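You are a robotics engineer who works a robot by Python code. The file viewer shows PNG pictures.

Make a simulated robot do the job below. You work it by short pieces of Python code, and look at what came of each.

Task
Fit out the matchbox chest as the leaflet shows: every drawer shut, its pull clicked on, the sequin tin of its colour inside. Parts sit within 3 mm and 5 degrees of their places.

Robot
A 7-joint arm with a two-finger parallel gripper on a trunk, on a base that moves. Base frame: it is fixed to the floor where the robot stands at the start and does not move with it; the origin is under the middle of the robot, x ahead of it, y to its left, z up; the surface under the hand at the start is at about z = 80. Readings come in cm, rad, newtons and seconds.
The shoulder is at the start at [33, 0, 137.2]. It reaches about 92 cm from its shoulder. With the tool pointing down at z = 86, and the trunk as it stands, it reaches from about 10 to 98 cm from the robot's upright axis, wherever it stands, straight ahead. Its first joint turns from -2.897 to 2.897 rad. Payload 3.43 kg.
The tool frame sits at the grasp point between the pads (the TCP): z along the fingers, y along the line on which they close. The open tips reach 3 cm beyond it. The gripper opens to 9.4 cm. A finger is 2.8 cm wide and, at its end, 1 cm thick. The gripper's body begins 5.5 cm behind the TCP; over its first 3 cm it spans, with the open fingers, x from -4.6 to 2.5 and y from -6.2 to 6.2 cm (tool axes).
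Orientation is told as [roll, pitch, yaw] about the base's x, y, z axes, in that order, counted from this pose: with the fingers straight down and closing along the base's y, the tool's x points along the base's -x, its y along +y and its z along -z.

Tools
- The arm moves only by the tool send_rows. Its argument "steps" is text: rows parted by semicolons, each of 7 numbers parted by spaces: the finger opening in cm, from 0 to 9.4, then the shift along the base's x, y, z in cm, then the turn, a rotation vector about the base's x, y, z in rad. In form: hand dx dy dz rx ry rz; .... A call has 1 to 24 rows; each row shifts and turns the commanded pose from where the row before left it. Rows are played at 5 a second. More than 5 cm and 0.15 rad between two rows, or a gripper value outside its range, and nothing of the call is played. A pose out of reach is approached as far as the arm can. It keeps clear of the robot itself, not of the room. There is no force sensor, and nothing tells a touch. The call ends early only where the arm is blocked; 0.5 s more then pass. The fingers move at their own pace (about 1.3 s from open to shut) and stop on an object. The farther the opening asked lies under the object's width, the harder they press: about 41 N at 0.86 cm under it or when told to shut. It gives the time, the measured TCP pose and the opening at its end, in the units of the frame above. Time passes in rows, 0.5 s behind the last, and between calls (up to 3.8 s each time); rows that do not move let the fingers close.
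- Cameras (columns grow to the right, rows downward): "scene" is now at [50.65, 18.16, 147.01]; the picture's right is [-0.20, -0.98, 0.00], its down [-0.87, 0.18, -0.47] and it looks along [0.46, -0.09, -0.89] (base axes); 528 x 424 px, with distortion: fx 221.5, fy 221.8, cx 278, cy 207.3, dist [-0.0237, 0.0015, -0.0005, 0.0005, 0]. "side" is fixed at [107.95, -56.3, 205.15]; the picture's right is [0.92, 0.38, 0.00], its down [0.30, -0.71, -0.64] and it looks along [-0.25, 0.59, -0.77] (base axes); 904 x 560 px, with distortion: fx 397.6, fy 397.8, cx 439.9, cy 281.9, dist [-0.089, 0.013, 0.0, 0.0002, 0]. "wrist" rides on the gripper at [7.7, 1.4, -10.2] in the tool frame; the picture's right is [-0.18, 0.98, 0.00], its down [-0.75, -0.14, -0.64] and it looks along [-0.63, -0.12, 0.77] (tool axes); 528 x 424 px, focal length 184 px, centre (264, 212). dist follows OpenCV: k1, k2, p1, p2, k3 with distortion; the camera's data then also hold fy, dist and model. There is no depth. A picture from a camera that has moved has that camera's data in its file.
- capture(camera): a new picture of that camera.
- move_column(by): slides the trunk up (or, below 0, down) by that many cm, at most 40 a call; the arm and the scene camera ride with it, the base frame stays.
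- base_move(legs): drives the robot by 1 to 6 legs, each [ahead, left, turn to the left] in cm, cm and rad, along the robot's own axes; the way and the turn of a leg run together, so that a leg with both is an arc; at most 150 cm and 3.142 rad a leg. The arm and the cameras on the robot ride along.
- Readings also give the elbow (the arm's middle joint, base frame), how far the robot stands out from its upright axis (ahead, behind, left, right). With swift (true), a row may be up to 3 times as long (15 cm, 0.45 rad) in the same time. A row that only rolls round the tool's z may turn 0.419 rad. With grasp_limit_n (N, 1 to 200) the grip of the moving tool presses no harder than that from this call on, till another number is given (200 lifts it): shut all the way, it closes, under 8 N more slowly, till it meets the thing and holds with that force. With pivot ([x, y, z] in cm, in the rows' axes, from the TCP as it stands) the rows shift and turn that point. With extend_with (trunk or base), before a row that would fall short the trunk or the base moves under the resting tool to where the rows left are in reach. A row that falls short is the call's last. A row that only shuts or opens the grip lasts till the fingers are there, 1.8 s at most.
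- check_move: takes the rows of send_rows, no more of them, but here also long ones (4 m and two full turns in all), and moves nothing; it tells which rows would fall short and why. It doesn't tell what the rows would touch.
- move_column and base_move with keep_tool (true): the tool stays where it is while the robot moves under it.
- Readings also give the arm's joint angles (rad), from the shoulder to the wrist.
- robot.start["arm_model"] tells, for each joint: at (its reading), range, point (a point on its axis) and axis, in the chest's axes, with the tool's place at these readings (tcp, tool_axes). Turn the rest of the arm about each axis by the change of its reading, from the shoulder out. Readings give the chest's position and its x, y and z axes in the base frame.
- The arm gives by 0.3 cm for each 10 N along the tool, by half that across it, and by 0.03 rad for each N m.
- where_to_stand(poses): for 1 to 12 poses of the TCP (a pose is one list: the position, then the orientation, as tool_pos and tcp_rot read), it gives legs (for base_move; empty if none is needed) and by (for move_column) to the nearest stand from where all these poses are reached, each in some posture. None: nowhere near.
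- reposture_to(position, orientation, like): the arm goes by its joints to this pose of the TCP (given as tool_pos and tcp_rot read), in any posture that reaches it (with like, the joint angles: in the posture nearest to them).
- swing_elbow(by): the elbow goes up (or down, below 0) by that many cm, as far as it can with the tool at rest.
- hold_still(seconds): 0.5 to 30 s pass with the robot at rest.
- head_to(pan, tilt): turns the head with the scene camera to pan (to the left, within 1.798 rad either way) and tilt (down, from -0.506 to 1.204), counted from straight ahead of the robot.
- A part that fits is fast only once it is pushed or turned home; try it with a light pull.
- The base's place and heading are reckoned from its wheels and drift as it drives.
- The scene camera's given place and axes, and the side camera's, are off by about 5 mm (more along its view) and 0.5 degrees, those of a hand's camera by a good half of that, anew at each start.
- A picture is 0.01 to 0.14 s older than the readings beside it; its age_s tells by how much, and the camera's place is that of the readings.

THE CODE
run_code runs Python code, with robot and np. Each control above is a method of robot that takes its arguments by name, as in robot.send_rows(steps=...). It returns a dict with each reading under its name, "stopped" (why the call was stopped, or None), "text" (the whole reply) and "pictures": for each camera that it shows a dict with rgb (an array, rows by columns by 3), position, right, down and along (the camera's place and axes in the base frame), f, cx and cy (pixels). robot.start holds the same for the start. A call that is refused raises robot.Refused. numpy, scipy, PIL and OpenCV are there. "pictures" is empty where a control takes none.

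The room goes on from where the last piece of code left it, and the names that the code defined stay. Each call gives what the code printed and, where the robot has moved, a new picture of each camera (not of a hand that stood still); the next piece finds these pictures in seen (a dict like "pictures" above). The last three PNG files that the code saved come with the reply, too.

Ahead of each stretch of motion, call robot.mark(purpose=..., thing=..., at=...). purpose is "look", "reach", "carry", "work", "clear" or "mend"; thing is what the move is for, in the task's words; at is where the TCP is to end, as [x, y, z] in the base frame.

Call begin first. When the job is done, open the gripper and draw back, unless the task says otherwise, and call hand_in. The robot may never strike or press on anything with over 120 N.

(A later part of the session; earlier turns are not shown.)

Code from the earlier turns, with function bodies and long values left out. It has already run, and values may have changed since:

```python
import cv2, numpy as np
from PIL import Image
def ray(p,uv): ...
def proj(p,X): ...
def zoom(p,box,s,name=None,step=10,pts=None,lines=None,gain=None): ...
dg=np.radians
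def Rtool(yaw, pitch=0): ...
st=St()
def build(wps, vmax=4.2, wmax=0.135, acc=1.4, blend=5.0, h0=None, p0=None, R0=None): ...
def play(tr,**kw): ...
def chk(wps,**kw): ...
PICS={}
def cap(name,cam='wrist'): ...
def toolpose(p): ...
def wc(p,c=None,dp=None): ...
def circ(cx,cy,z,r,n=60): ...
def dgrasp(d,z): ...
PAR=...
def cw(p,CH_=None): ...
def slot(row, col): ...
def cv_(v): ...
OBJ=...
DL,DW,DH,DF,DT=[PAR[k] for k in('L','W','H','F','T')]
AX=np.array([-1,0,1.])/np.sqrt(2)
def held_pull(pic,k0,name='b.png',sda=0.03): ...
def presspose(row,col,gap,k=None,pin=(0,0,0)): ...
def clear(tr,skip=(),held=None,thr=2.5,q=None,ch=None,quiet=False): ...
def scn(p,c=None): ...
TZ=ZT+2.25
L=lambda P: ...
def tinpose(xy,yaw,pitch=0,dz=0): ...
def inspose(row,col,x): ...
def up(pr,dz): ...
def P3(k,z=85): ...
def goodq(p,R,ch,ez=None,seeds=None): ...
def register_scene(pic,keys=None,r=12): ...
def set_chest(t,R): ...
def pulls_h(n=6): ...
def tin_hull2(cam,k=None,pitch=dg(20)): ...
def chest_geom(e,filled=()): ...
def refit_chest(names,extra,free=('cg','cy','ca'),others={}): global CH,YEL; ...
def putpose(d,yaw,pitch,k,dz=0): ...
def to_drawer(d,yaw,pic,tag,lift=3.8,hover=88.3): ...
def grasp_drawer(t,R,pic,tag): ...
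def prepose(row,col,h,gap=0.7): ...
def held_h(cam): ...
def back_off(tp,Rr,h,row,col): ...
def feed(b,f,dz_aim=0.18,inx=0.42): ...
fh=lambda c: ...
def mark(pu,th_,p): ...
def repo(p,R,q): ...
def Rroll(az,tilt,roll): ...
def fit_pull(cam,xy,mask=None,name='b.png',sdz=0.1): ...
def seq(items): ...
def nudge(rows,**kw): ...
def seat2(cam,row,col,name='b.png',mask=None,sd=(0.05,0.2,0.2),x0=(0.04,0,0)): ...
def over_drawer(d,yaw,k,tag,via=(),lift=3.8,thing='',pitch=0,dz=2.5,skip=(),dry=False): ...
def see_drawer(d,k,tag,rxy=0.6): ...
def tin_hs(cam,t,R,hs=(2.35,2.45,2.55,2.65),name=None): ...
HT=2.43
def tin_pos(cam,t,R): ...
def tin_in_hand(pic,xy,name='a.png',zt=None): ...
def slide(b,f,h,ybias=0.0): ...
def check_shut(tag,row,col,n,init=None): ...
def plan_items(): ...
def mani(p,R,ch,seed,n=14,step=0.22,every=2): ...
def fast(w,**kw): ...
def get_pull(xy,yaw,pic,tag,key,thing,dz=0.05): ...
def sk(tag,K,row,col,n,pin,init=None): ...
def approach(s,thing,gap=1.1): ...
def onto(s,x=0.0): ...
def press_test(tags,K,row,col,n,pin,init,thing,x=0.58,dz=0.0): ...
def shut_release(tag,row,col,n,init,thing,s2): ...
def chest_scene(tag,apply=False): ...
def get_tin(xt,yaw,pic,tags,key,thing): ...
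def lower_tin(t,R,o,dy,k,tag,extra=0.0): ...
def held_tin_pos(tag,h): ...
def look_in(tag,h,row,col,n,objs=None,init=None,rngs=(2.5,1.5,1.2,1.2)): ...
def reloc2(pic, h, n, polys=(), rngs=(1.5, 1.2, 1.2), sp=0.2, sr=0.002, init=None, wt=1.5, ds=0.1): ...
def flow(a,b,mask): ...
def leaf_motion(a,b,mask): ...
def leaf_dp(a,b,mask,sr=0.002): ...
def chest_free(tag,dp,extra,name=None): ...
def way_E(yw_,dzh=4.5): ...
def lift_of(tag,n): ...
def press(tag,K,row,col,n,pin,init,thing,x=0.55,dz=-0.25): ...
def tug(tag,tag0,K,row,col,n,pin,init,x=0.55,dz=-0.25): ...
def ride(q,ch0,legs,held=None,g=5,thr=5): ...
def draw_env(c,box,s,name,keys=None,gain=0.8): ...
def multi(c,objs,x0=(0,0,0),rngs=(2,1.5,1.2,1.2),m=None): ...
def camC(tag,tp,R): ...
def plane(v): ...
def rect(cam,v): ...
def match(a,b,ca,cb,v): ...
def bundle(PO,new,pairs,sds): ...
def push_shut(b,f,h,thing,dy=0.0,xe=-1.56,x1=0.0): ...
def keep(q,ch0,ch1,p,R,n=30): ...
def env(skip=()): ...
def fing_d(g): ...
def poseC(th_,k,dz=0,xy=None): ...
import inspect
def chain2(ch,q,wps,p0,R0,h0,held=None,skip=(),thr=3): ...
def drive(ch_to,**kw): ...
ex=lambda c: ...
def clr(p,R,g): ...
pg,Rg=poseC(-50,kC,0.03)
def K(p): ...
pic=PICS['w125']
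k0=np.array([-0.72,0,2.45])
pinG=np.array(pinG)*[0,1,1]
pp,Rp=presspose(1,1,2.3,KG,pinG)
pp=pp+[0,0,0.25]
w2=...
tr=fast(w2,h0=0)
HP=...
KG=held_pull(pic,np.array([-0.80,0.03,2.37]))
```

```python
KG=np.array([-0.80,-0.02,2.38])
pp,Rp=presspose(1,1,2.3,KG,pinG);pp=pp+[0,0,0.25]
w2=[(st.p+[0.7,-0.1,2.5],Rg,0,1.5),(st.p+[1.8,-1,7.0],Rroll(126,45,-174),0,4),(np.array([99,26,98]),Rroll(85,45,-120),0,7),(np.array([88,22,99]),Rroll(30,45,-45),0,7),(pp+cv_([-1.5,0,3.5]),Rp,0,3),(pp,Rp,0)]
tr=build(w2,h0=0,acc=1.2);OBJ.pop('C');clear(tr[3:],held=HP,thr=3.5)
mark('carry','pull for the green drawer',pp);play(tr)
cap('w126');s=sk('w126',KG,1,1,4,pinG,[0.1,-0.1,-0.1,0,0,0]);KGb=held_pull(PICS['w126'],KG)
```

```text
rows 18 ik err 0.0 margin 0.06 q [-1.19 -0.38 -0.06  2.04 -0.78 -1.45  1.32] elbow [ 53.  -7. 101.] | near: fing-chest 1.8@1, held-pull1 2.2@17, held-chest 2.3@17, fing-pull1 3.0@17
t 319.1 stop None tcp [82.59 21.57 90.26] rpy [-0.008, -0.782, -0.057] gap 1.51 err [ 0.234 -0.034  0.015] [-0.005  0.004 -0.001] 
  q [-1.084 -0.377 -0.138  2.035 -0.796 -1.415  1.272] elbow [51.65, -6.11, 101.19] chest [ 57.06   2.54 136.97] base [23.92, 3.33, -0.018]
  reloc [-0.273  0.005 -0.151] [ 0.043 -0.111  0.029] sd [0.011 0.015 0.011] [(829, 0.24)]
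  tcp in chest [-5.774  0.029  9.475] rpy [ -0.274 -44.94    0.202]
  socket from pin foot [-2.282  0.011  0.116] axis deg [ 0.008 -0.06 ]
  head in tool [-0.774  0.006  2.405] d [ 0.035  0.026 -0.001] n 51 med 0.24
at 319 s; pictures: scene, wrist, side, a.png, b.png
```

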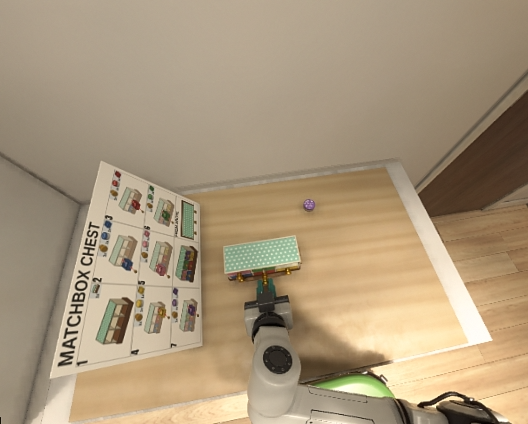

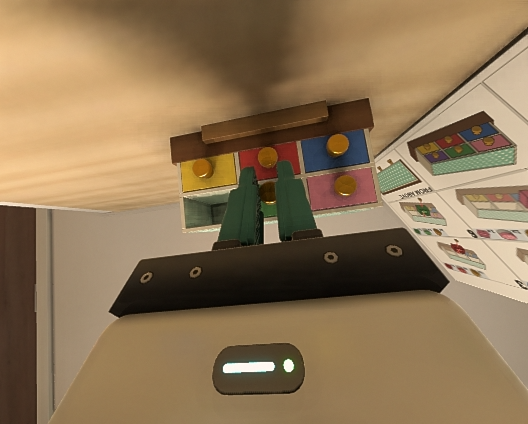

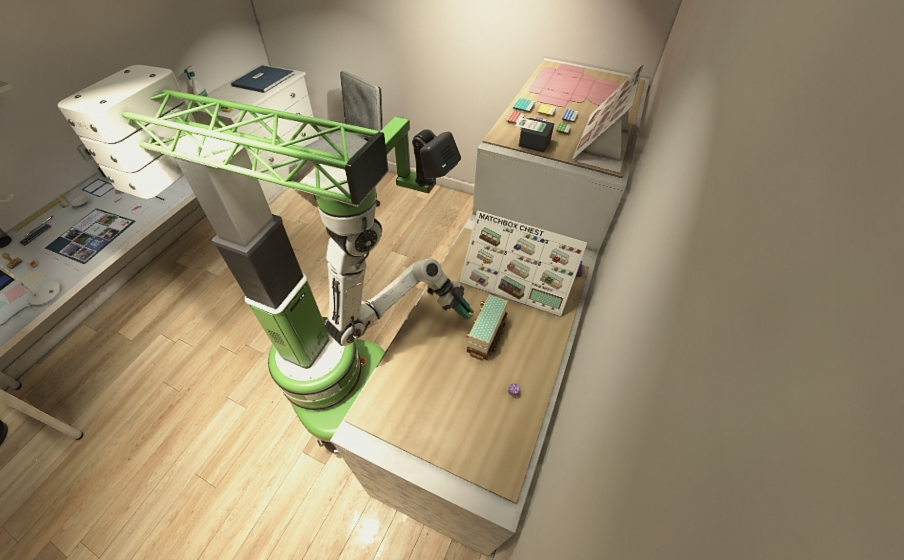

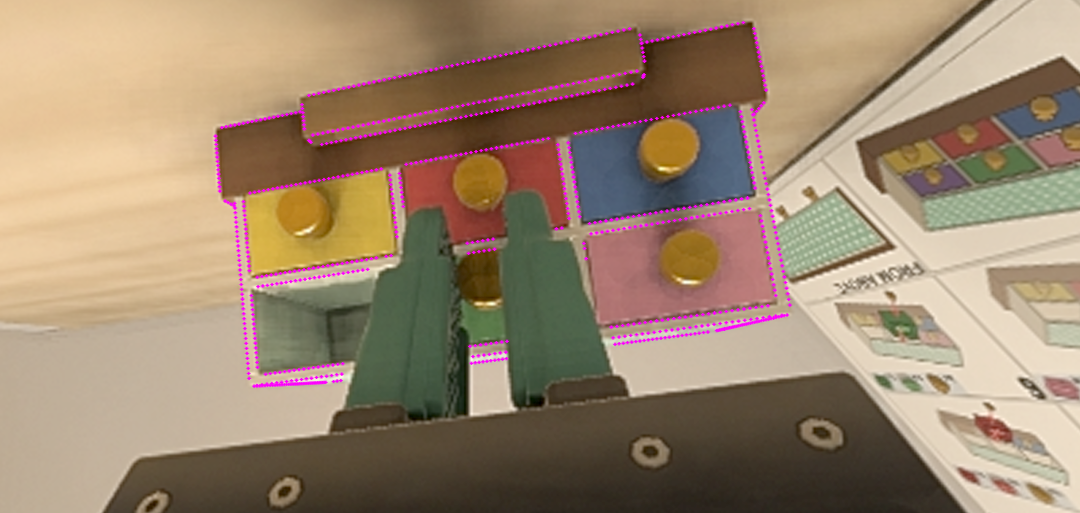

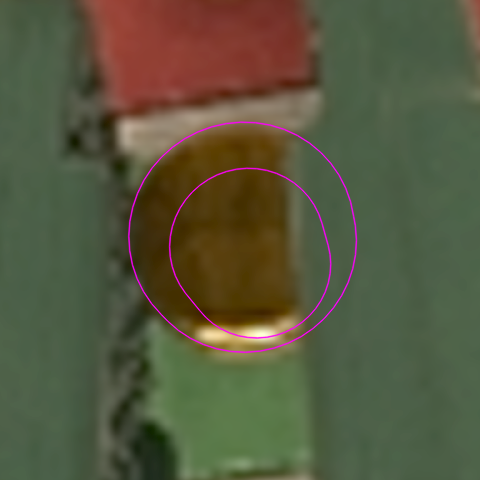

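```python
KG=np.array([-0.776,-0.005,2.403]);thing='pull for the green drawer'
s=sk('w126',KG,1,1,4,pinG,PICS['w126']['dp'])
approach(s,thing);cap('w127');s=sk('w127',KG,1,1,4,pinG,PICS['w126']['dp'])
```

```text
reloc [-0.273  0.005 -0.151] [ 0.043 -0.11   0.031] sd [0.011 0.015 0.011] [(828, 0.23)]
  tcp in chest [-5.774  0.029  9.475] rpy [ -0.274 -44.94    0.203]
  socket from pin foot [-2.283  0.026  0.083] axis deg [ 0.01 -0.06]
t 320.0 stop None tcp [83.63 21.41 90.13] rpy [-0.008, -0.782, -0.057] gap 1.51 err [ 0.095 -0.096 -0.031] [-0.005  0.004 -0.001] 
  q [-1.072 -0.365 -0.113  2.026 -0.778 -1.396  1.246] elbow [51.65, -5.78, 101.16] chest [ 57.07   2.54 136.97] base [23.92, 3.33, -0.018]
  reloc [-0.187  0.059 -0.125] [ 0.026 -0.108  0.151] sd [0.01  0.012 0.009] [(861, 0.23)]
  tcp in chest [-4.685 -0.03   9.372] rpy [ -0.268 -44.907   0.233]
  socket from pin foot [-1.194 -0.031 -0.022] axis deg [ 0.043 -0.093]
at 320 s; pictures: scene, wrist, side, a.png
```

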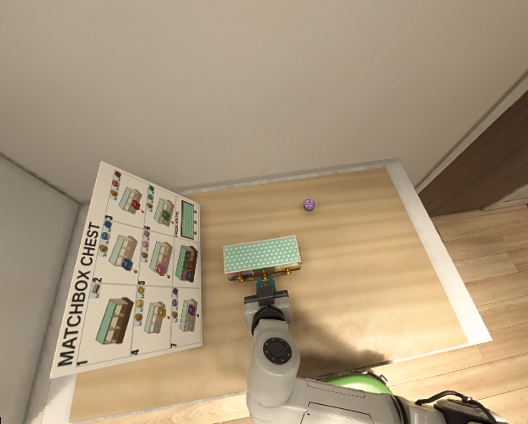

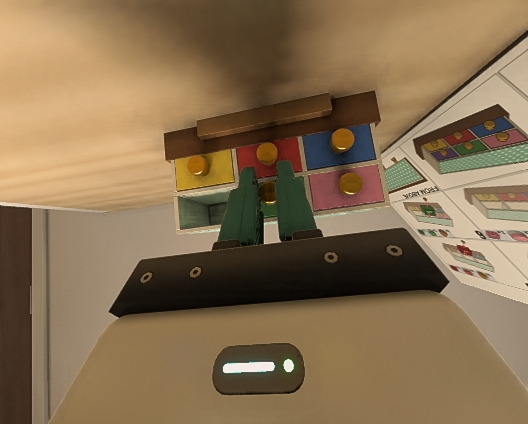

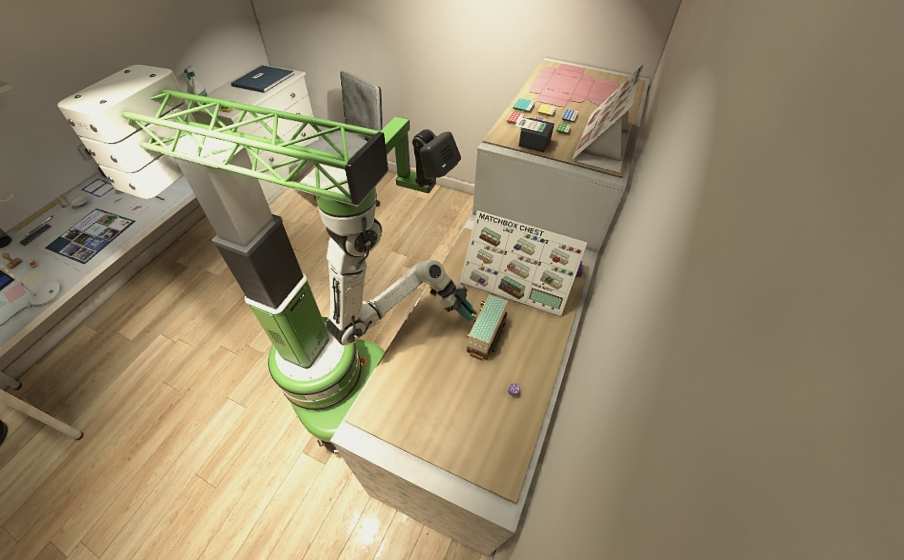

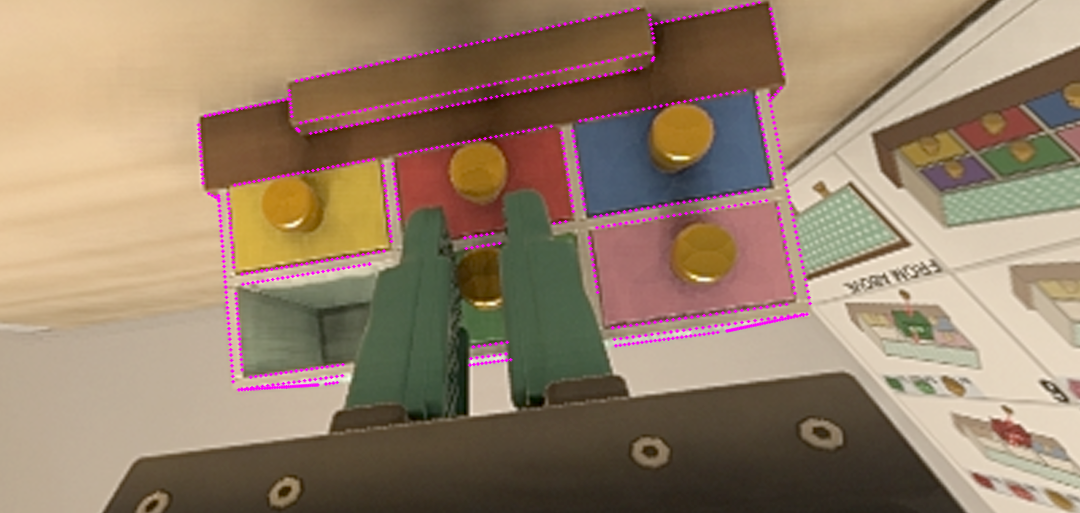

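```python
s[2]*=0.5;onto(s);cap('w128');s=sk('w128',KG,1,1,4,pinG,PICS['w127']['dp']);held_pull(PICS['w128'],KG);lift_of('w128',4)
```

```text
t 321.3 stop None tcp [84.77 21.41 90.27] rpy [-0.008, -0.779, -0.054] gap 1.51 err [ 0.042 -0.053  0.098] [-0.005  0.007  0.002] 
  q [-1.061 -0.347 -0.094  2.021 -0.759 -1.388  1.216] elbow [52.11, -5.39, 101.04] chest [ 57.06   2.54 136.97] base [23.92, 3.33, -0.018]
  reloc [-0.172  0.065 -0.126] [ 0.028 -0.106  0.067] sd [0.009 0.01  0.007] [(883, 0.22)]
  tcp in chest [-3.524  0.028  9.449] rpy [ -0.361 -44.738   0.23 ]
  socket from pin foot [-0.036  0.022  0.045] axis deg [-0.025 -0.261]
  head in tool [-0.756 -0.013  2.406] d [ 0.016 -0.008 -0.012] n 55 med 0.26
  cleat rel chest [ 0.002 -0.054  0.032] chest turn [-0.009  0.067 -0.057]
at 321 s; pictures: scene, wrist, side, a.png, b.png
```

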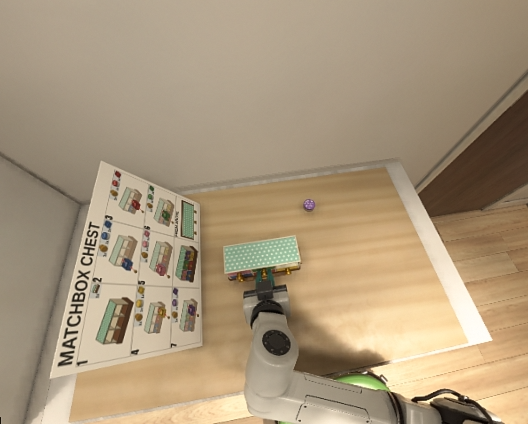

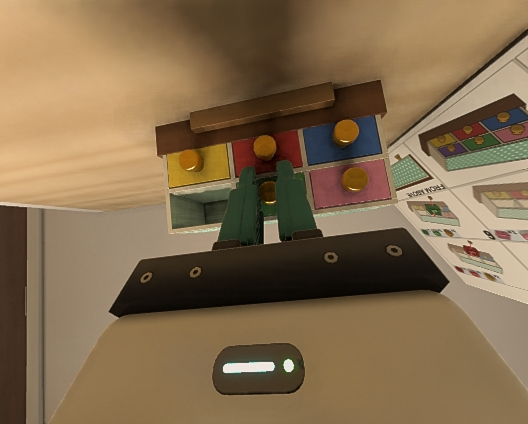

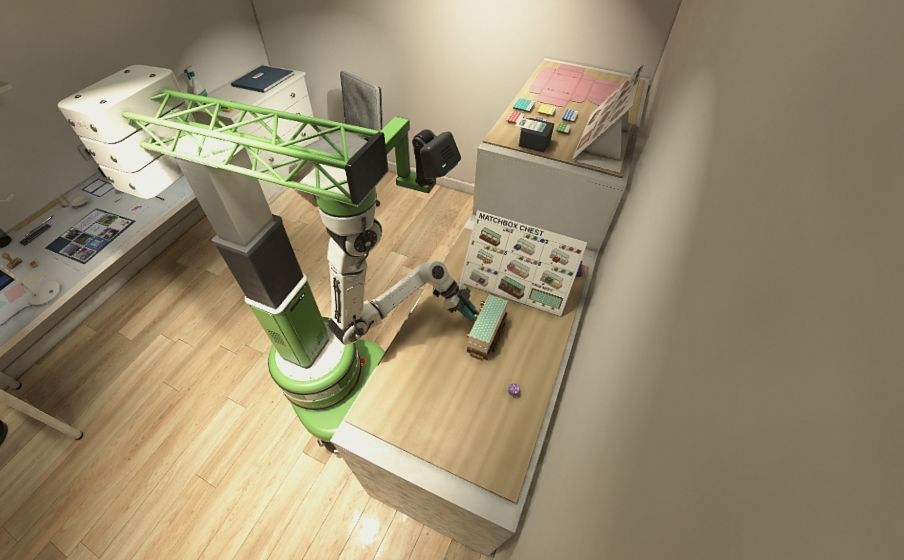

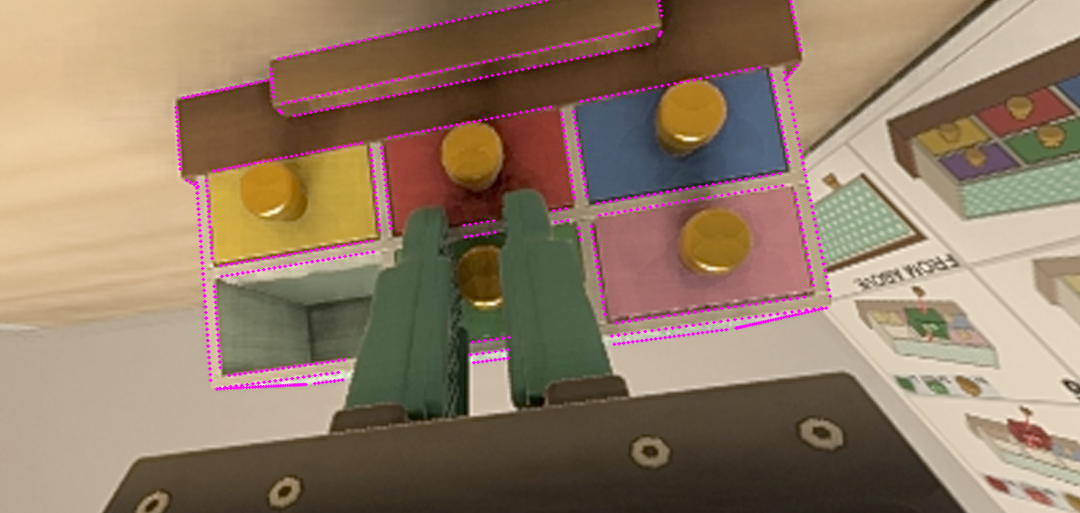

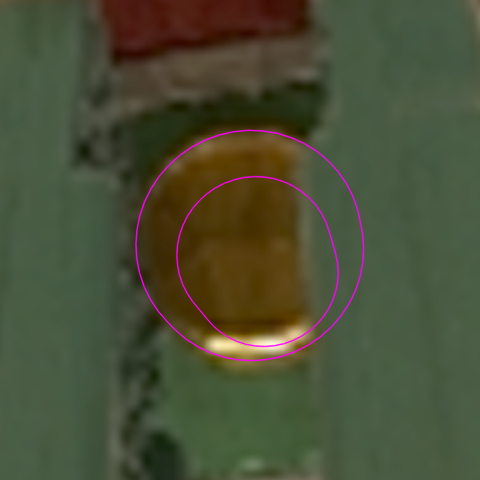

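```python
s1=press('w129',KG,1,1,4,pinG,PICS['w128']['dp'],thing)
```

```text
t 322.2 stop None tcp [84.94 21.47 90.32] rpy [-0.01, -0.783, -0.056] gap 1.51 err [-0.337  0.04   0.398] [-0.007  0.003 -0.002] 
  q [-1.059 -0.346 -0.093  2.016 -0.763 -1.382  1.218] elbow [52.02, -4.88, 101.13] chest [ 56.96   2.5  137.04] base [23.9, 3.32, -0.018]
  reloc [-0.212  0.148 -0.248] [ 0.044 -0.253 -0.043] sd [0.009 0.01  0.007] [(874, 0.31)]
  tcp in chest [-3.496  0.056  9.396] rpy [ -0.452 -45.235   0.138]
  socket from pin foot [0.001 0.039 0.023] axis deg [-0.181  0.236]
  cleat rel chest [ 0.002 -0.019 -0.038] chest turn [-0.04   0.153  0.069]
  head in tool [-0.755 -0.016  2.407] d [ 0.017 -0.011 -0.012] n 55 med 0.27
at 322 s; pictures: scene, wrist, side, a.png, b.png
```

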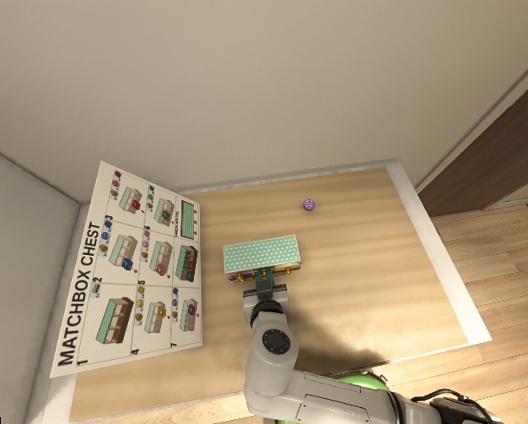

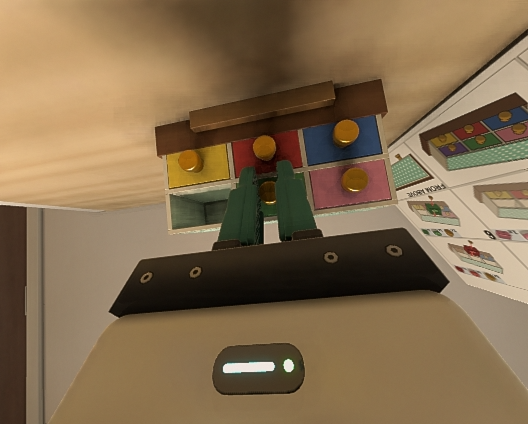

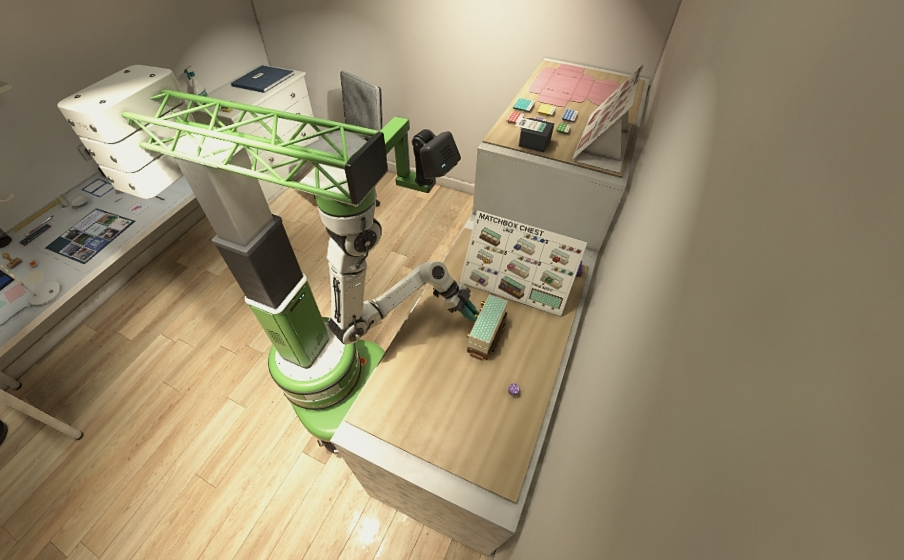

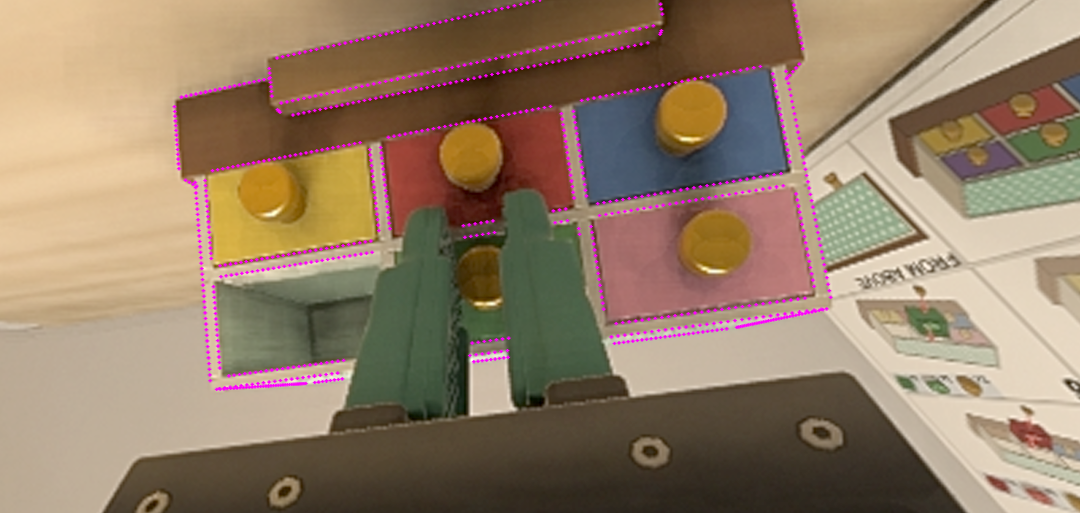

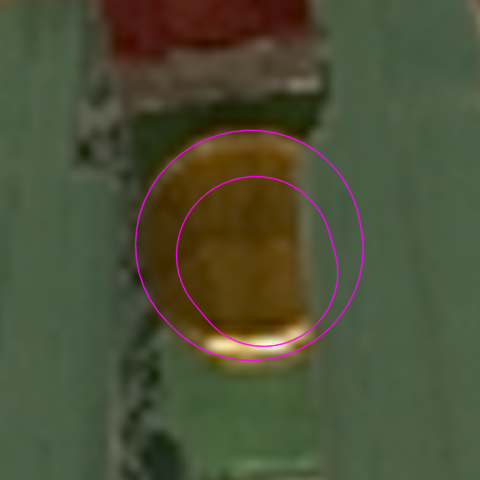

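```python
s2=tug('w130','w129',KG,1,1,4,pinG,PICS['w128']['dp'])
```

```text
t 323.3 stop None tcp [84.18 21.45 90.28] rpy [-0.006, -0.782, -0.057] gap 1.51 err [ 0.15  -0.056  0.108] [-0.004  0.004  0.   ] 
  q [-1.061 -0.356 -0.112  2.025 -0.771 -1.391  1.232] elbow [51.81, -5.34, 100.69] chest [ 57.03   2.57 137.15] base [23.93, 3.33, -0.018]
  reloc [-0.139  0.13  -0.075] [ 0.003 -0.152 -0.025] sd [0.009 0.011 0.008] [(869, 0.23)]
  tcp in chest [-4.112  0.035  9.442] rpy [ -0.231 -44.908  -0.035]
  socket from pin foot [-0.621  0.02   0.048] axis deg [-0.198 -0.092]
at 323 s; pictures: scene, wrist, side, a.png, b.png
```

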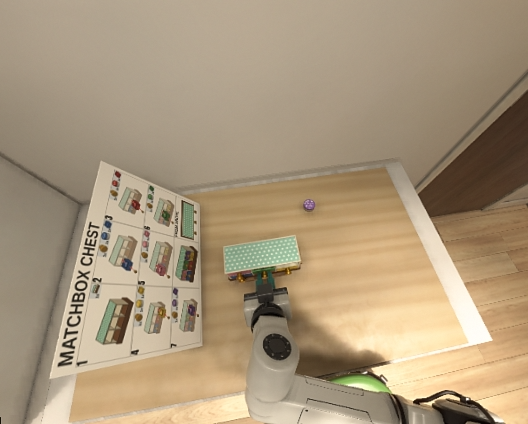

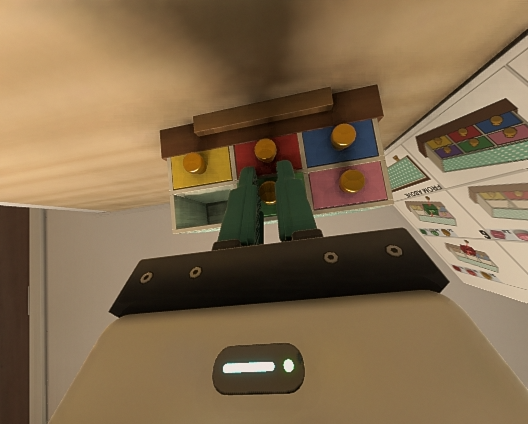

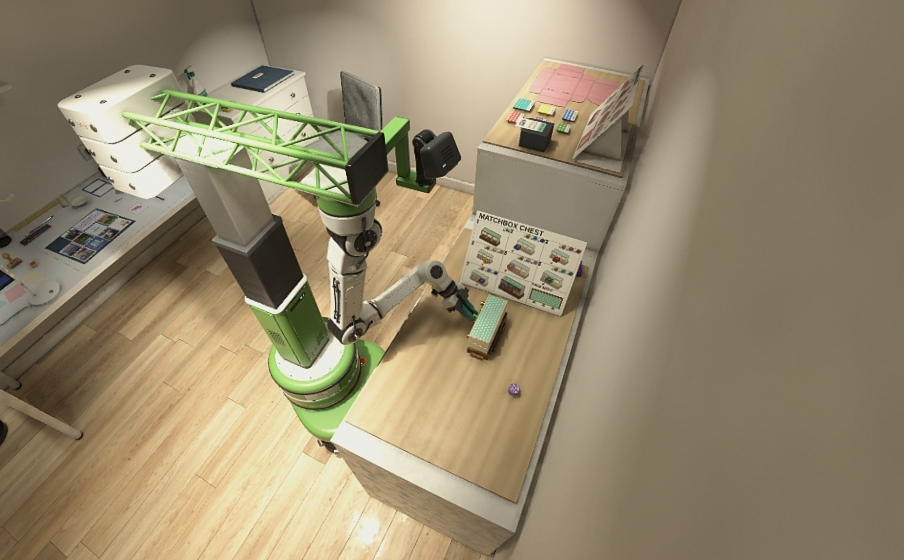

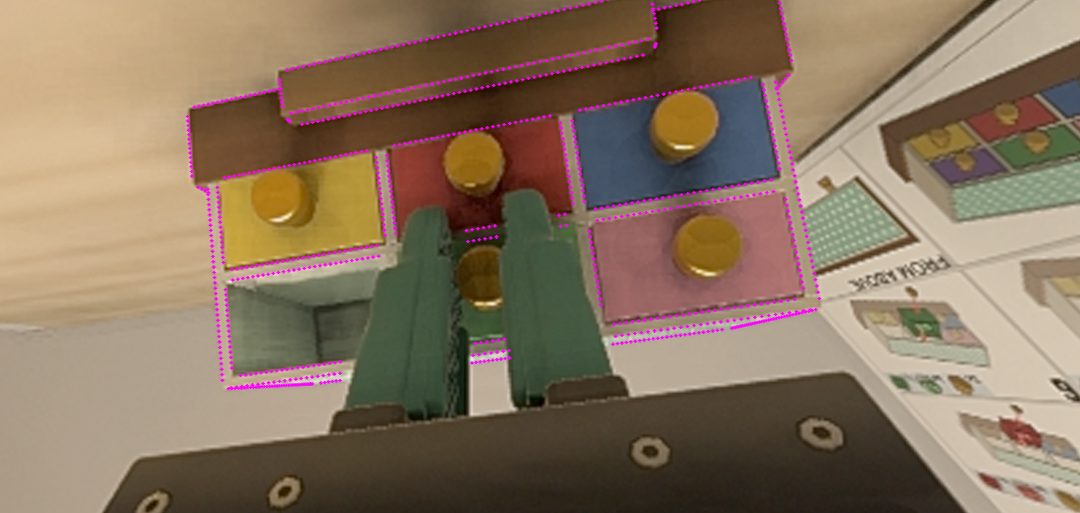

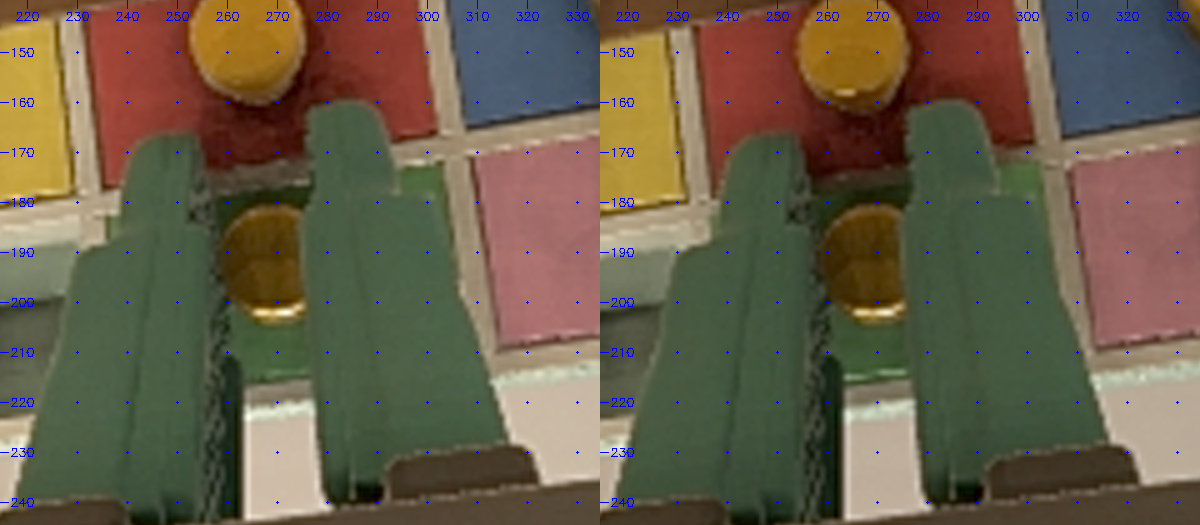

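```python
ims=[]
y,z=slot(1,1)
for n_,xo in(('w129',0.0),('w130',-0.62)):
    cam=wc(PICS[n_]);L_=[]
    for xx in(0,xo):
        P=[cw([xx,y+a*PAR['W']/2,z+b]) for a,b in((-1,0.02),(1,0.02),(1,3.2),(-1,3.2),(-1,0.02))]
        print(n_,xx,np.round(proj(cam,P[1])[0],1),np.round(proj(cam,P[0])[0],1))
    ims.append(zoom(PICS[n_],(225,160,320,200),12,gain=0.6))
Image.fromarray(np.vstack(ims)).save('b.png')
```

```text
w129 0 [302.4 171. ] [235.6 181.8]
w129 0.0 [302.4 171. ] [235.6 181.8]
w130 0 [302.  172.8] [237.7 183.3]
w130 -0.62 [302.5 170.6] [235.8 181.6]
at 323 s; pictures: b.png
```

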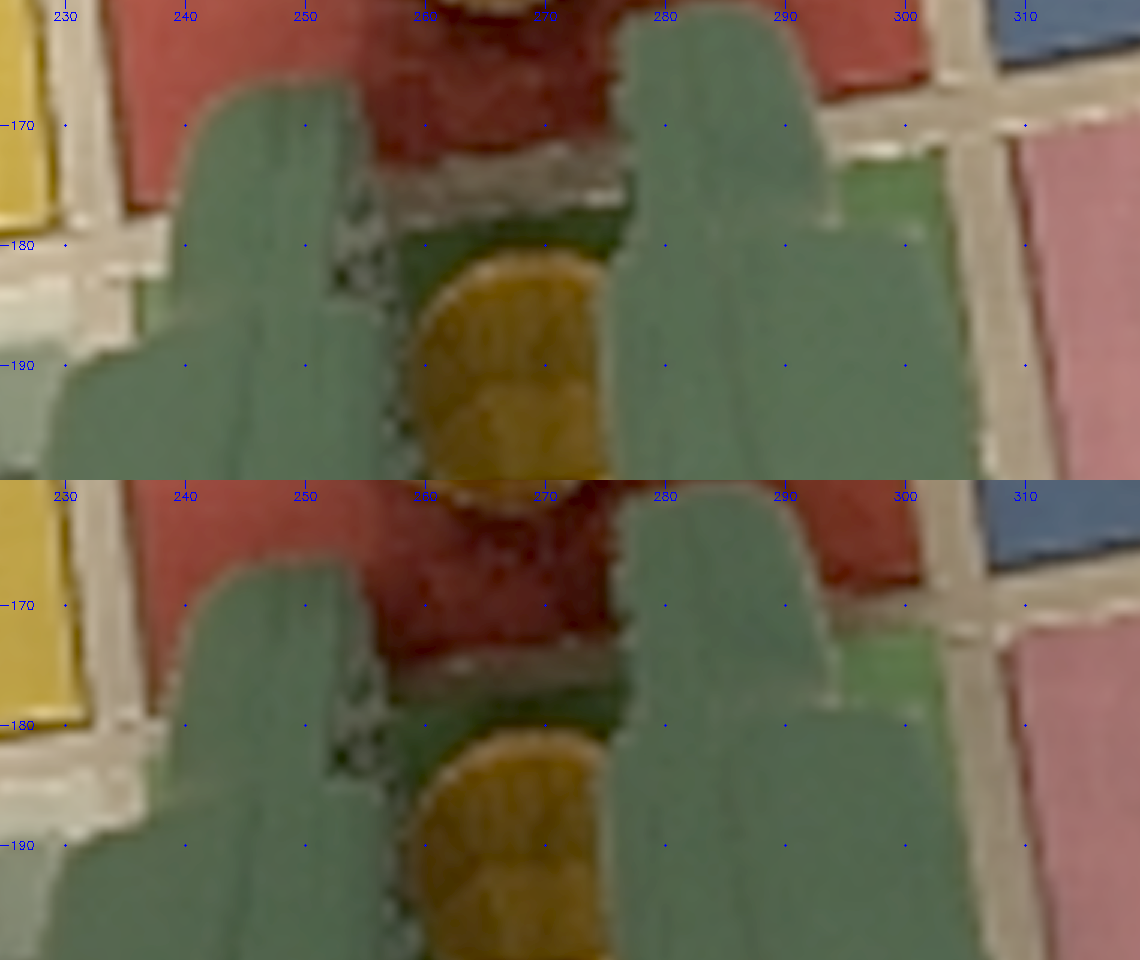

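```python
shut_release('w131',1,1,4,PICS['w128']['dp'],thing,s2);NP=5
cap('s131','scene')
```

```text
t 325.1 stop None tcp [84.86 21.38 90.39] rpy [-0.007, -0.782, -0.059] gap 3.16 err [ 0.16  -0.085  0.218] [-0.005  0.004 -0.003] 
  q [-1.054 -0.346 -0.098  2.018 -0.763 -1.382  1.216] elbow [52.21, -5.15, 100.86] chest [ 57.03   2.57 137.15] base [23.93, 3.33, -0.018]
  reloc [-0.2    0.076 -0.171] [ 0.005 -0.127 -0.061] sd [0.009 0.011 0.007] [(834, 0.23)]
  tcp in chest [-3.426  0.052  9.462] rpy [ -0.304 -44.928   0.028]
  pull seat (1, 0) [ 0.11   0.087 -0.025] n 94
  pull seat (1, 1) [ 0.03  -0.015 -0.024] n 90
at 325 s; pictures: scene, wrist, side, b.png
```

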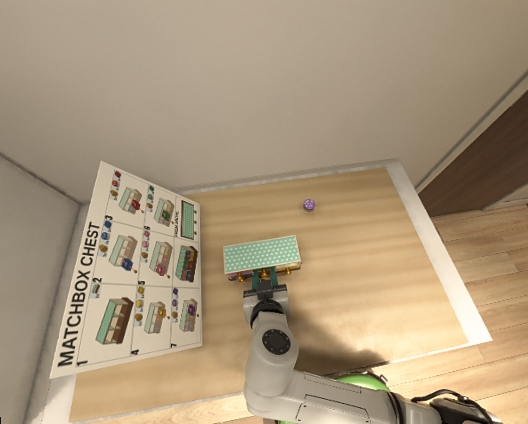

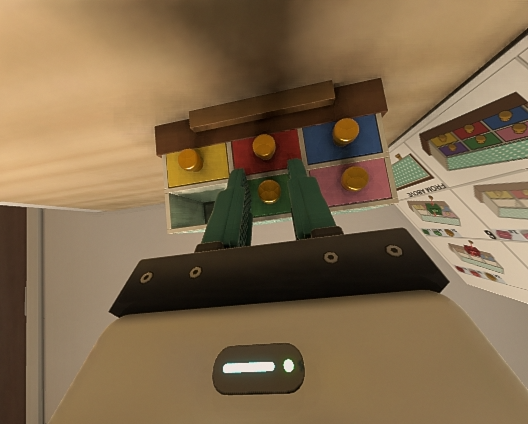

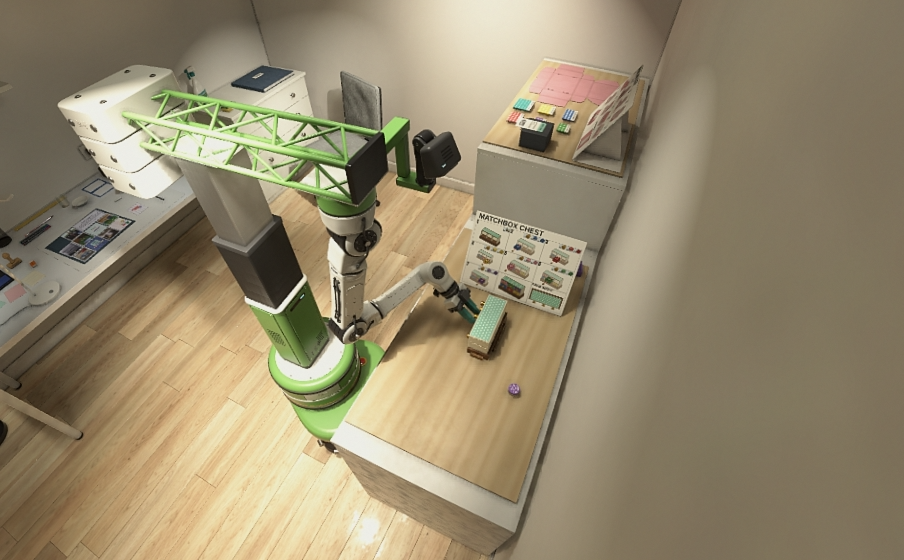

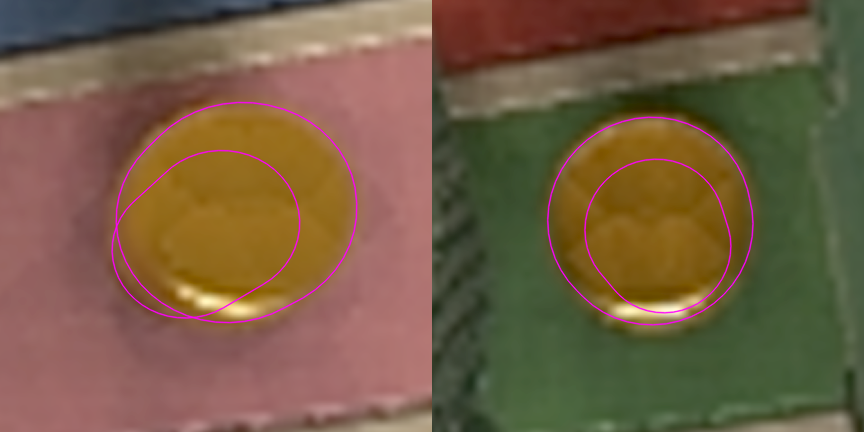

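```python
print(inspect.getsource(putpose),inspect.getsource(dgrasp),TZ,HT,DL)
c=scn(cap('s131','scene'));
xt=OBJ['ptin'][1];dP=OBJ['purple'][1].copy();yw=dP[2]-np.pi/2
pt,Rt_=tinpose(xt,yw,0,4.0);print(pt)
w=[(st.p+cv_([-2.8,0,0.6]),st.R,3.2,1.5),(np.array([83,13,95.]),Rtool(dg(0),dg(32)),4,6),(np.array([98,4,92.]),Rtool(yw,dg(8)),5,5),(pt,Rt_,5.0)]
tr=fast(w);q1=clear(tr,thr=4)
pg_,_=tinpose(xt,yw);q2=chain2(st.ch,q1,[(pg_,Rt_,5)],pt,Rt_,5,skip=('ptin',))
for off,z,pi_ in(((25,2),88,10),((25,2),88,0),((28,2),88,0),((22,2),88,12),((22,2),87,0)):
    pS=np.array([st.ch[0]+off[0],st.ch[1]+off[1],z]);RS=Rtool(yw,dg(pi_));print(off,z,pi_)
    qS=chain2(st.ch,q2,[(pg_+[0,0,3.5],Rt_,3.6,2.5),(pS,RS,3.6)],pg_,Rt_,3.6,skip=('ptin',),thr=2.5)
```

```text
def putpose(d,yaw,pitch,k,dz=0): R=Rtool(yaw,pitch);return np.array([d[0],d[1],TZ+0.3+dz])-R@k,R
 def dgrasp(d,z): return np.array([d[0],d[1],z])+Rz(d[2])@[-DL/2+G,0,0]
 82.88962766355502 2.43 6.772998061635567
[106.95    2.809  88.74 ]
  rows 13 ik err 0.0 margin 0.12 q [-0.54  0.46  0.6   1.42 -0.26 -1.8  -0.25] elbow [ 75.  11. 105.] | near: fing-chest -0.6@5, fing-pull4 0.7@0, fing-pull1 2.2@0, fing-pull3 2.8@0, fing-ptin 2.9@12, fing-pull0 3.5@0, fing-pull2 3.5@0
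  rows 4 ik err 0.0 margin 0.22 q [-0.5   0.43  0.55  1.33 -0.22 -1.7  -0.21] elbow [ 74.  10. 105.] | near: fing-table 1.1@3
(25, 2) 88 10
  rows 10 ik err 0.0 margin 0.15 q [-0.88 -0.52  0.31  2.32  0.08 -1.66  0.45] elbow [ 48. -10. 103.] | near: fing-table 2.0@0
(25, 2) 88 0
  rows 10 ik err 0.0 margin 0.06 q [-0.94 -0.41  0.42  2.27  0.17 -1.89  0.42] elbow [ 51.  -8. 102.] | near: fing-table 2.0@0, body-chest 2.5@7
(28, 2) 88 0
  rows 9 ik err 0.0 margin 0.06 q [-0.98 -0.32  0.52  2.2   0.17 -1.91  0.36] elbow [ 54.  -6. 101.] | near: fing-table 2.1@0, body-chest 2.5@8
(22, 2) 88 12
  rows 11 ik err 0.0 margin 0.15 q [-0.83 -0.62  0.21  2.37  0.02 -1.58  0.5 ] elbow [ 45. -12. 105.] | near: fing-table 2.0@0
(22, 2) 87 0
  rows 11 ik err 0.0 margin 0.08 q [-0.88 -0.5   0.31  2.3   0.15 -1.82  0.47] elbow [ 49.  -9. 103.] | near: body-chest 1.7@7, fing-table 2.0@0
at 325 s; pictures: none, as the robot has not moved
```

```python
w=[(st.p+cv_([-3.0,0,0.6]),st.R,3.2,1.5),(np.array([81.5,8,93.]),Rtool(dg(0),dg(34)),4,6),(np.array([96,2,91.]),Rtool(yw,dg(10)),5,5),(pt,Rt_,5.0)]
tr=fast(w);q1=clear(tr,thr=4);clear(tr[2:],thr=4)
q2=chain2(st.ch,q1,[(pg_,Rt_,5)],pt,Rt_,5,skip=('ptin',))
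kT=np.array([0,0,1.85]);TB=np.vstack([circ(kT[0],kT[1],kT[2]+h,1.86,16)[0] for h in(0,2.25)])
for off in((22,0),(22,3)):
  pS=np.array([st.ch[0]+off[0],st.ch[1]+off[1],88]);RS=Rtool(yw,dg(12))
  qS=chain2(st.ch,q2,[(pg_+[0,0,3.5],Rt_,3.6,2.5),(np.array([92,1.5,88]),Rtool(yw,dg(6)),3.6),(pS,RS,3.6)],pg_,Rt_,3.6,skip=('ptin',),thr=2.5)
  for sy in(63,65,67):
    ch1=np.array([61,sy,st.ch[2]]);print('stand',ch1,off)
    ride(qS,st.ch,[np.array([44,24])-st.ch[:2],[0,sy-24],[17,0]],held=TB,g=3.6)
    pp,Rp=putpose(dP,yw,0,kT,2.5);p0=pS+ch1-st.ch
    q3=chain2(ch1,qS,[(np.array([100,65.5,89.5]),Rtool(yw,dg(5)),3.6),(pp+[0,0,1.9],Rp,3.6,1.5),(pp,Rp,3.6)],p0,RS,3.6,held=TB,skip=('ptin',),thr=4)
    q4=chain2(ch1,q3,[(pp+[0,0,1.0],Rp,4.05,1),(dgrasp(dP,88.2),Rtool(dP[2]),7.4),(dgrasp(dP,84.5),Rtool(dP[2]),6.7)],pp,Rp,4.05,skip=('ptin','purple'),thr=4)
```

```text
rows 13 ik err 0.0 margin 0.17 q [-0.67  0.54  0.85  1.39 -0.41 -1.75 -0.36] elbow [ 75.  14. 107.] | near: fing-pull4 0.7@0, fing-chest 1.3@0, fing-pull1 2.2@0, fing-pull3 2.8@0, fing-ptin 2.9@12, fing-pull0 3.5@0, fing-pull2 3.5@0
  rows 11 ik err 0.0 margin 0.17 q [-0.67  0.54  0.85  1.39 -0.41 -1.75 -0.36] elbow [ 75.  14. 107.] | near: fing-chest 1.9@2, fing-pull4 1.9@0, fing-ptin 2.9@10
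  rows 4 ik err 0.0 margin 0.27 q [-0.63  0.5   0.8   1.3  -0.36 -1.66 -0.31] elbow [ 75.  12. 106.] | near: fing-table 1.1@3
  rows 11 ik err 0.0 margin 0.15 q [-0.9  -0.68  0.28  2.38  0.07 -1.54  0.52] elbow [ 45. -14. 106.] | near: fing-table 2.0@0
stand [ 61.    63.   137.15] (22, 0)
  ride to [ 61.    63.   137.15] hand [83. 63. 88.] arm-leaflet 0.3@68, body-prop1 2.6@75, held-table 3.0@1, fing-prop1 3.0@75, body-leaflet 3.2@71, held-leafbase 3.3@63, held-prop1 3.8@75, fing-leafbase 3.8@65, fing-table 4.1@1, held-leaflet 5.0@37
  rows 12 ik err 0.0 margin 0.14 q [-0.47  0.68  0.65  1.05 -0.39 -1.61 -0.27] elbow [ 85.  72. 110.] | near: arm-cabinet -1.1@7, held-purple -0.4@11, fing-purple 0.7@11, arm-leaflet 0.8@0, body-wall 2.0@10, body-prop1 2.5@0, held-table 2.8@11, held-F 3.1@4, fing-prop1 3.1@0, body-leaflet 3.5@0, arm-wall 3.7@10, held-leafbase 3.8@0, fing-table 3.9@11, arm-prop1 7.0@0
  rows 16 ik err 0.0 margin 0.34 q [-0.26  0.62  0.32  0.97 -0.19 -1.56 -1.76] elbow [ 85.  68. 109.] | near: body-wall 0.0@6, arm-cabinet 0.0@0, cam-leaflet 0.1@12, fing-table 0.9@15, fing-wall 2.2@13, arm-leaflet 2.3@13, fing-leafbase 2.5@15, cam-prop0 2.8@9, arm-wall 3.2@15, cam-wall 3.6@14
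stand [ 61.    65.   137.15] (22, 0)
  ride to [ 61.    65.   137.15] hand [83. 65. 88.] arm-leaflet 2.2@68, held-table 3.0@1, body-leaflet 3.6@43, fing-table 4.1@1, body-prop1 4.4@75, fing-leafbase 4.5@64, held-leafbase 4.7@63, fing-prop1 4.9@75, held-leaflet 5.0@36
  rows 12 ik err 0.0 margin 0.14 q [-0.43  0.67  0.65  1.05 -0.39 -1.62 -0.3 ] elbow [ 85.  74. 110.] | near: arm-cabinet -2.4@7, held-purple -0.4@11, fing-purple 0.7@11, body-wall 2.0@10, arm-leaflet 2.7@0, held-table 2.8@11, held-F 3.0@4, arm-wall 3.5@10, fing-table 3.9@11
  rows 16 ik err 0.0 margin 0.34 q [-0.22  0.62  0.32  0.97 -0.18 -1.56 -1.79] elbow [ 85.  69. 109.] | near: arm-cabinet -1.0@0, body-wall 0.0@6, cam-leaflet 0.1@12, fing-table 0.9@15, fing-wall 2.2@13, arm-leaflet 2.3@13, fing-leafbase 2.5@15, cam-prop0 2.8@9, arm-wall 3.2@15, cam-wall 3.6@14
stand [ 61.    67.   137.15] (22, 0)
  ride to [ 61.    67.   137.15] hand [83. 67. 88.] held-table 3.0@1, body-leaflet 3.6@43, fing-table 4.1@1, arm-leaflet 4.2@68, held-leaflet 5.0@36
  rows 12 ik err 0.0 margin 0.14 q [-2.54 -0.75  1.89  1.29  0.7  -1.58  0.37] elbow [ 84.  55. 111.] | near: arm-leaflet -6.0@7, held-purple -0.4@11, fing-purple 0.7@11, body-wall 2.0@10, arm-prop1 2.5@8, held-table 2.8@11, held-F 2.9@4, arm-wall 3.0@10, fing-table 3.9@11, arm-cabinet 4.1@4
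  rows 16 ik err 0.0 margin 0.31 q [-2.5  -0.83  1.71  1.19  0.84 -1.41 -1.2 ] elbow [ 85.  53. 113.] | near: arm-leaflet -3.7@15, body-wall 0.0@6, cam-leaflet 0.1@12, fing-table 0.9@15, fing-wall 2.2@13, arm-wall 2.4@13, fing-leafbase 2.5@15, cam-prop0 2.8@9, cam-wall 3.6@14, arm-cabinet 4.3@0, arm-prop1 4.8@0
  rows 11 ik err 0.0 margin 0.15 q [-0.98 -0.64  0.25  2.37  0.03 -1.57  0.61] elbow [ 47. -14. 105.] | near: fing-table 2.0@0
stand [ 61.    63.   137.15] (22, 3)
  ride to [ 61.    63.   137.15] hand [83. 66. 88.] held-table 3.0@1, arm-leaflet 3.3@67, body-leaflet 3.6@42, fing-table 4.1@1, held-leaflet 5.0@35
  rows 12 ik err 0.0 margin 0.13 q [-0.47  0.68  0.65  1.05 -0.39 -1.61 -0.27] elbow [ 85.  72. 110.] | near: arm-cabinet -1.1@7, held-purple -0.4@11, fing-purple 0.7@11, body-wall 2.0@10, arm-leaflet 2.6@3, held-table 2.8@11, held-F 3.0@4, arm-wall 3.7@10, fing-table 3.9@11
  rows 16 ik err 0.0 margin 0.34 q [-0.26  0.62  0.32  0.97 -0.19 -1.56 -1.76] elbow [ 85.  68. 109.] | near: body-wall 0.0@6, arm-cabinet 0.1@0, cam-leaflet 0.1@12, fing-table 0.9@15, fing-wall 2.2@13, arm-leaflet 2.3@13, fing-leafbase 2.5@15, cam-prop0 2.8@9, arm-wall 3.2@15, cam-wall 3.6@14
stand [ 61.    65.   137.15] (22, 3)
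  ride to [ 61.    65.   137.15] hand [83. 68. 88.] held-table 3.0@1, body-leaflet 3.6@42, fing-table 4.1@1, arm-cabinet 4.9@75, held-leaflet 5.0@35
  rows 12 ik err 0.0 margin 0.14 q [-0.43  0.67  0.65  1.05 -0.39 -1.62 -0.3 ] elbow [ 85.  74. 110.] | near: arm-cabinet -2.4@7, held-purple -0.4@11, fing-purple 0.7@11, body-wall 2.0@10, held-table 2.8@11, held-F 2.9@4, arm-leaflet 3.4@3, arm-wall 3.5@10, fing-table 3.9@11
  rows 16 ik err 0.0 margin 0.34 q [-0.22  0.62  0.32  0.97 -0.18 -1.56 -1.79] elbow [ 85.  69. 109.] | near: arm-cabinet -1.1@0, body-wall 0.0@6, cam-leaflet 0.1@12, fing-table 0.9@15, fing-wall 2.2@13, arm-leaflet 2.3@13, fing-leafbase 2.5@15, cam-prop0 2.8@9, arm-wall 3.2@15, cam-wall 3.6@14
stand [ 61.    67.   137.15] (22, 3)
  ride to [ 61.    67.   137.15] hand [83. 70. 88.] arm-cabinet 2.9@75, held-table 3.0@1, body-cabinet 3.1@75, body-leaflet 3.6@41, fing-table 4.1@1, held-leaflet 5.0@34
  rows 12 ik err 0.0 margin 0.14 q [-0.4   0.68  0.66  1.05 -0.39 -1.61 -0.34] elbow [ 85.  75. 110.] | near: arm-cabinet -3.9@7, held-purple -0.4@11, fing-purple 0.7@11, body-wall 2.0@10, held-table 2.8@11, held-F 2.9@4, body-cabinet 3.3@0, arm-wall 3.4@10, fing-table 3.9@11, arm-leaflet 4.2@3
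  rows 16 ik err 0.0 margin 0.34 q [-0.19  0.63  0.33  0.96 -0.19 -1.56 -1.83] elbow [ 85.  70. 109.] | near: arm-cabinet -2.3@0, body-wall 0.0@6, cam-leaflet 0.1@12, fing-table 0.9@15, fing-wall 2.2@13, arm-leaflet 2.3@13, fing-leafbase 2.5@15, cam-prop0 2.8@9, arm-wall 3.1@12, cam-wall 3.6@14
at 325 s; pictures: none, as the robot has not moved
```

```python
cam=wc(PICS['w131'])
def ontool(cam,uv,ax,val):
    o,d=ray(cam,uv);o=cam['tR'].T@(o-cam['tp']);d=cam['tR'].T@d;return o+d*(val-o[ax])/d[ax]
for u in[(140,259),(404,228),(108,311),(449,281),(119,318),(441,292)]: print(u,ontool(cam,u,2,-5.5),ontool(cam,u,0,2.5))
# hand seen from the head camera in the press pose and from the side
c=scn(PICS['s131']);tp,Rt=toolpose(PICS['w131'])
def boxl(c,b,tp,Rt):
    V=np.array([[a,b_,c_] for a in b[0] for b_ in b[1] for c_ in b[2]])@Rt.T+tp;u=proj(c,V);return [(u[i],u[j]) for i in range(8) for j in range(i) if bin(i^j).count('1')==1]
L_=boxl(c,((-4.6,2.5),(-6.2,6.2),(-8.5,-5.5)),tp,Rt)
zoom(c,(225,260,315,350),10,'a.png',step=0,lines=L_,gain=0.8)
cs=scn(PICS['s119']);zoom(cs,(220,60,360,200),7,'b.png',step=10,gain=0.8)
zoom(PICS['d119'],(540,180,640,320),7,'c.png',step=10,gain=0.8)
```

```text
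(140, 259) [ 2.494 -4.441 -5.5  ] [ 2.5   -4.434 -5.505]
(404, 228) [ 2.43   4.512 -5.5  ] [ 2.5   4.46 -5.56]
(108, 311) [-1.242 -8.786 -5.5  ] [ 2.5   -4.433 -7.292]
(449, 281) [-1.236  7.266 -5.5  ] [ 2.5    4.481 -7.29 ]
(119, 318) [-2.159 -8.844 -5.5  ] [ 2.5   -3.928 -7.512]
(441, 292) [-2.2    7.334 -5.5  ] [ 2.5    4.157 -7.521]
at 325 s; pictures: a.png, b.png, c.png
```

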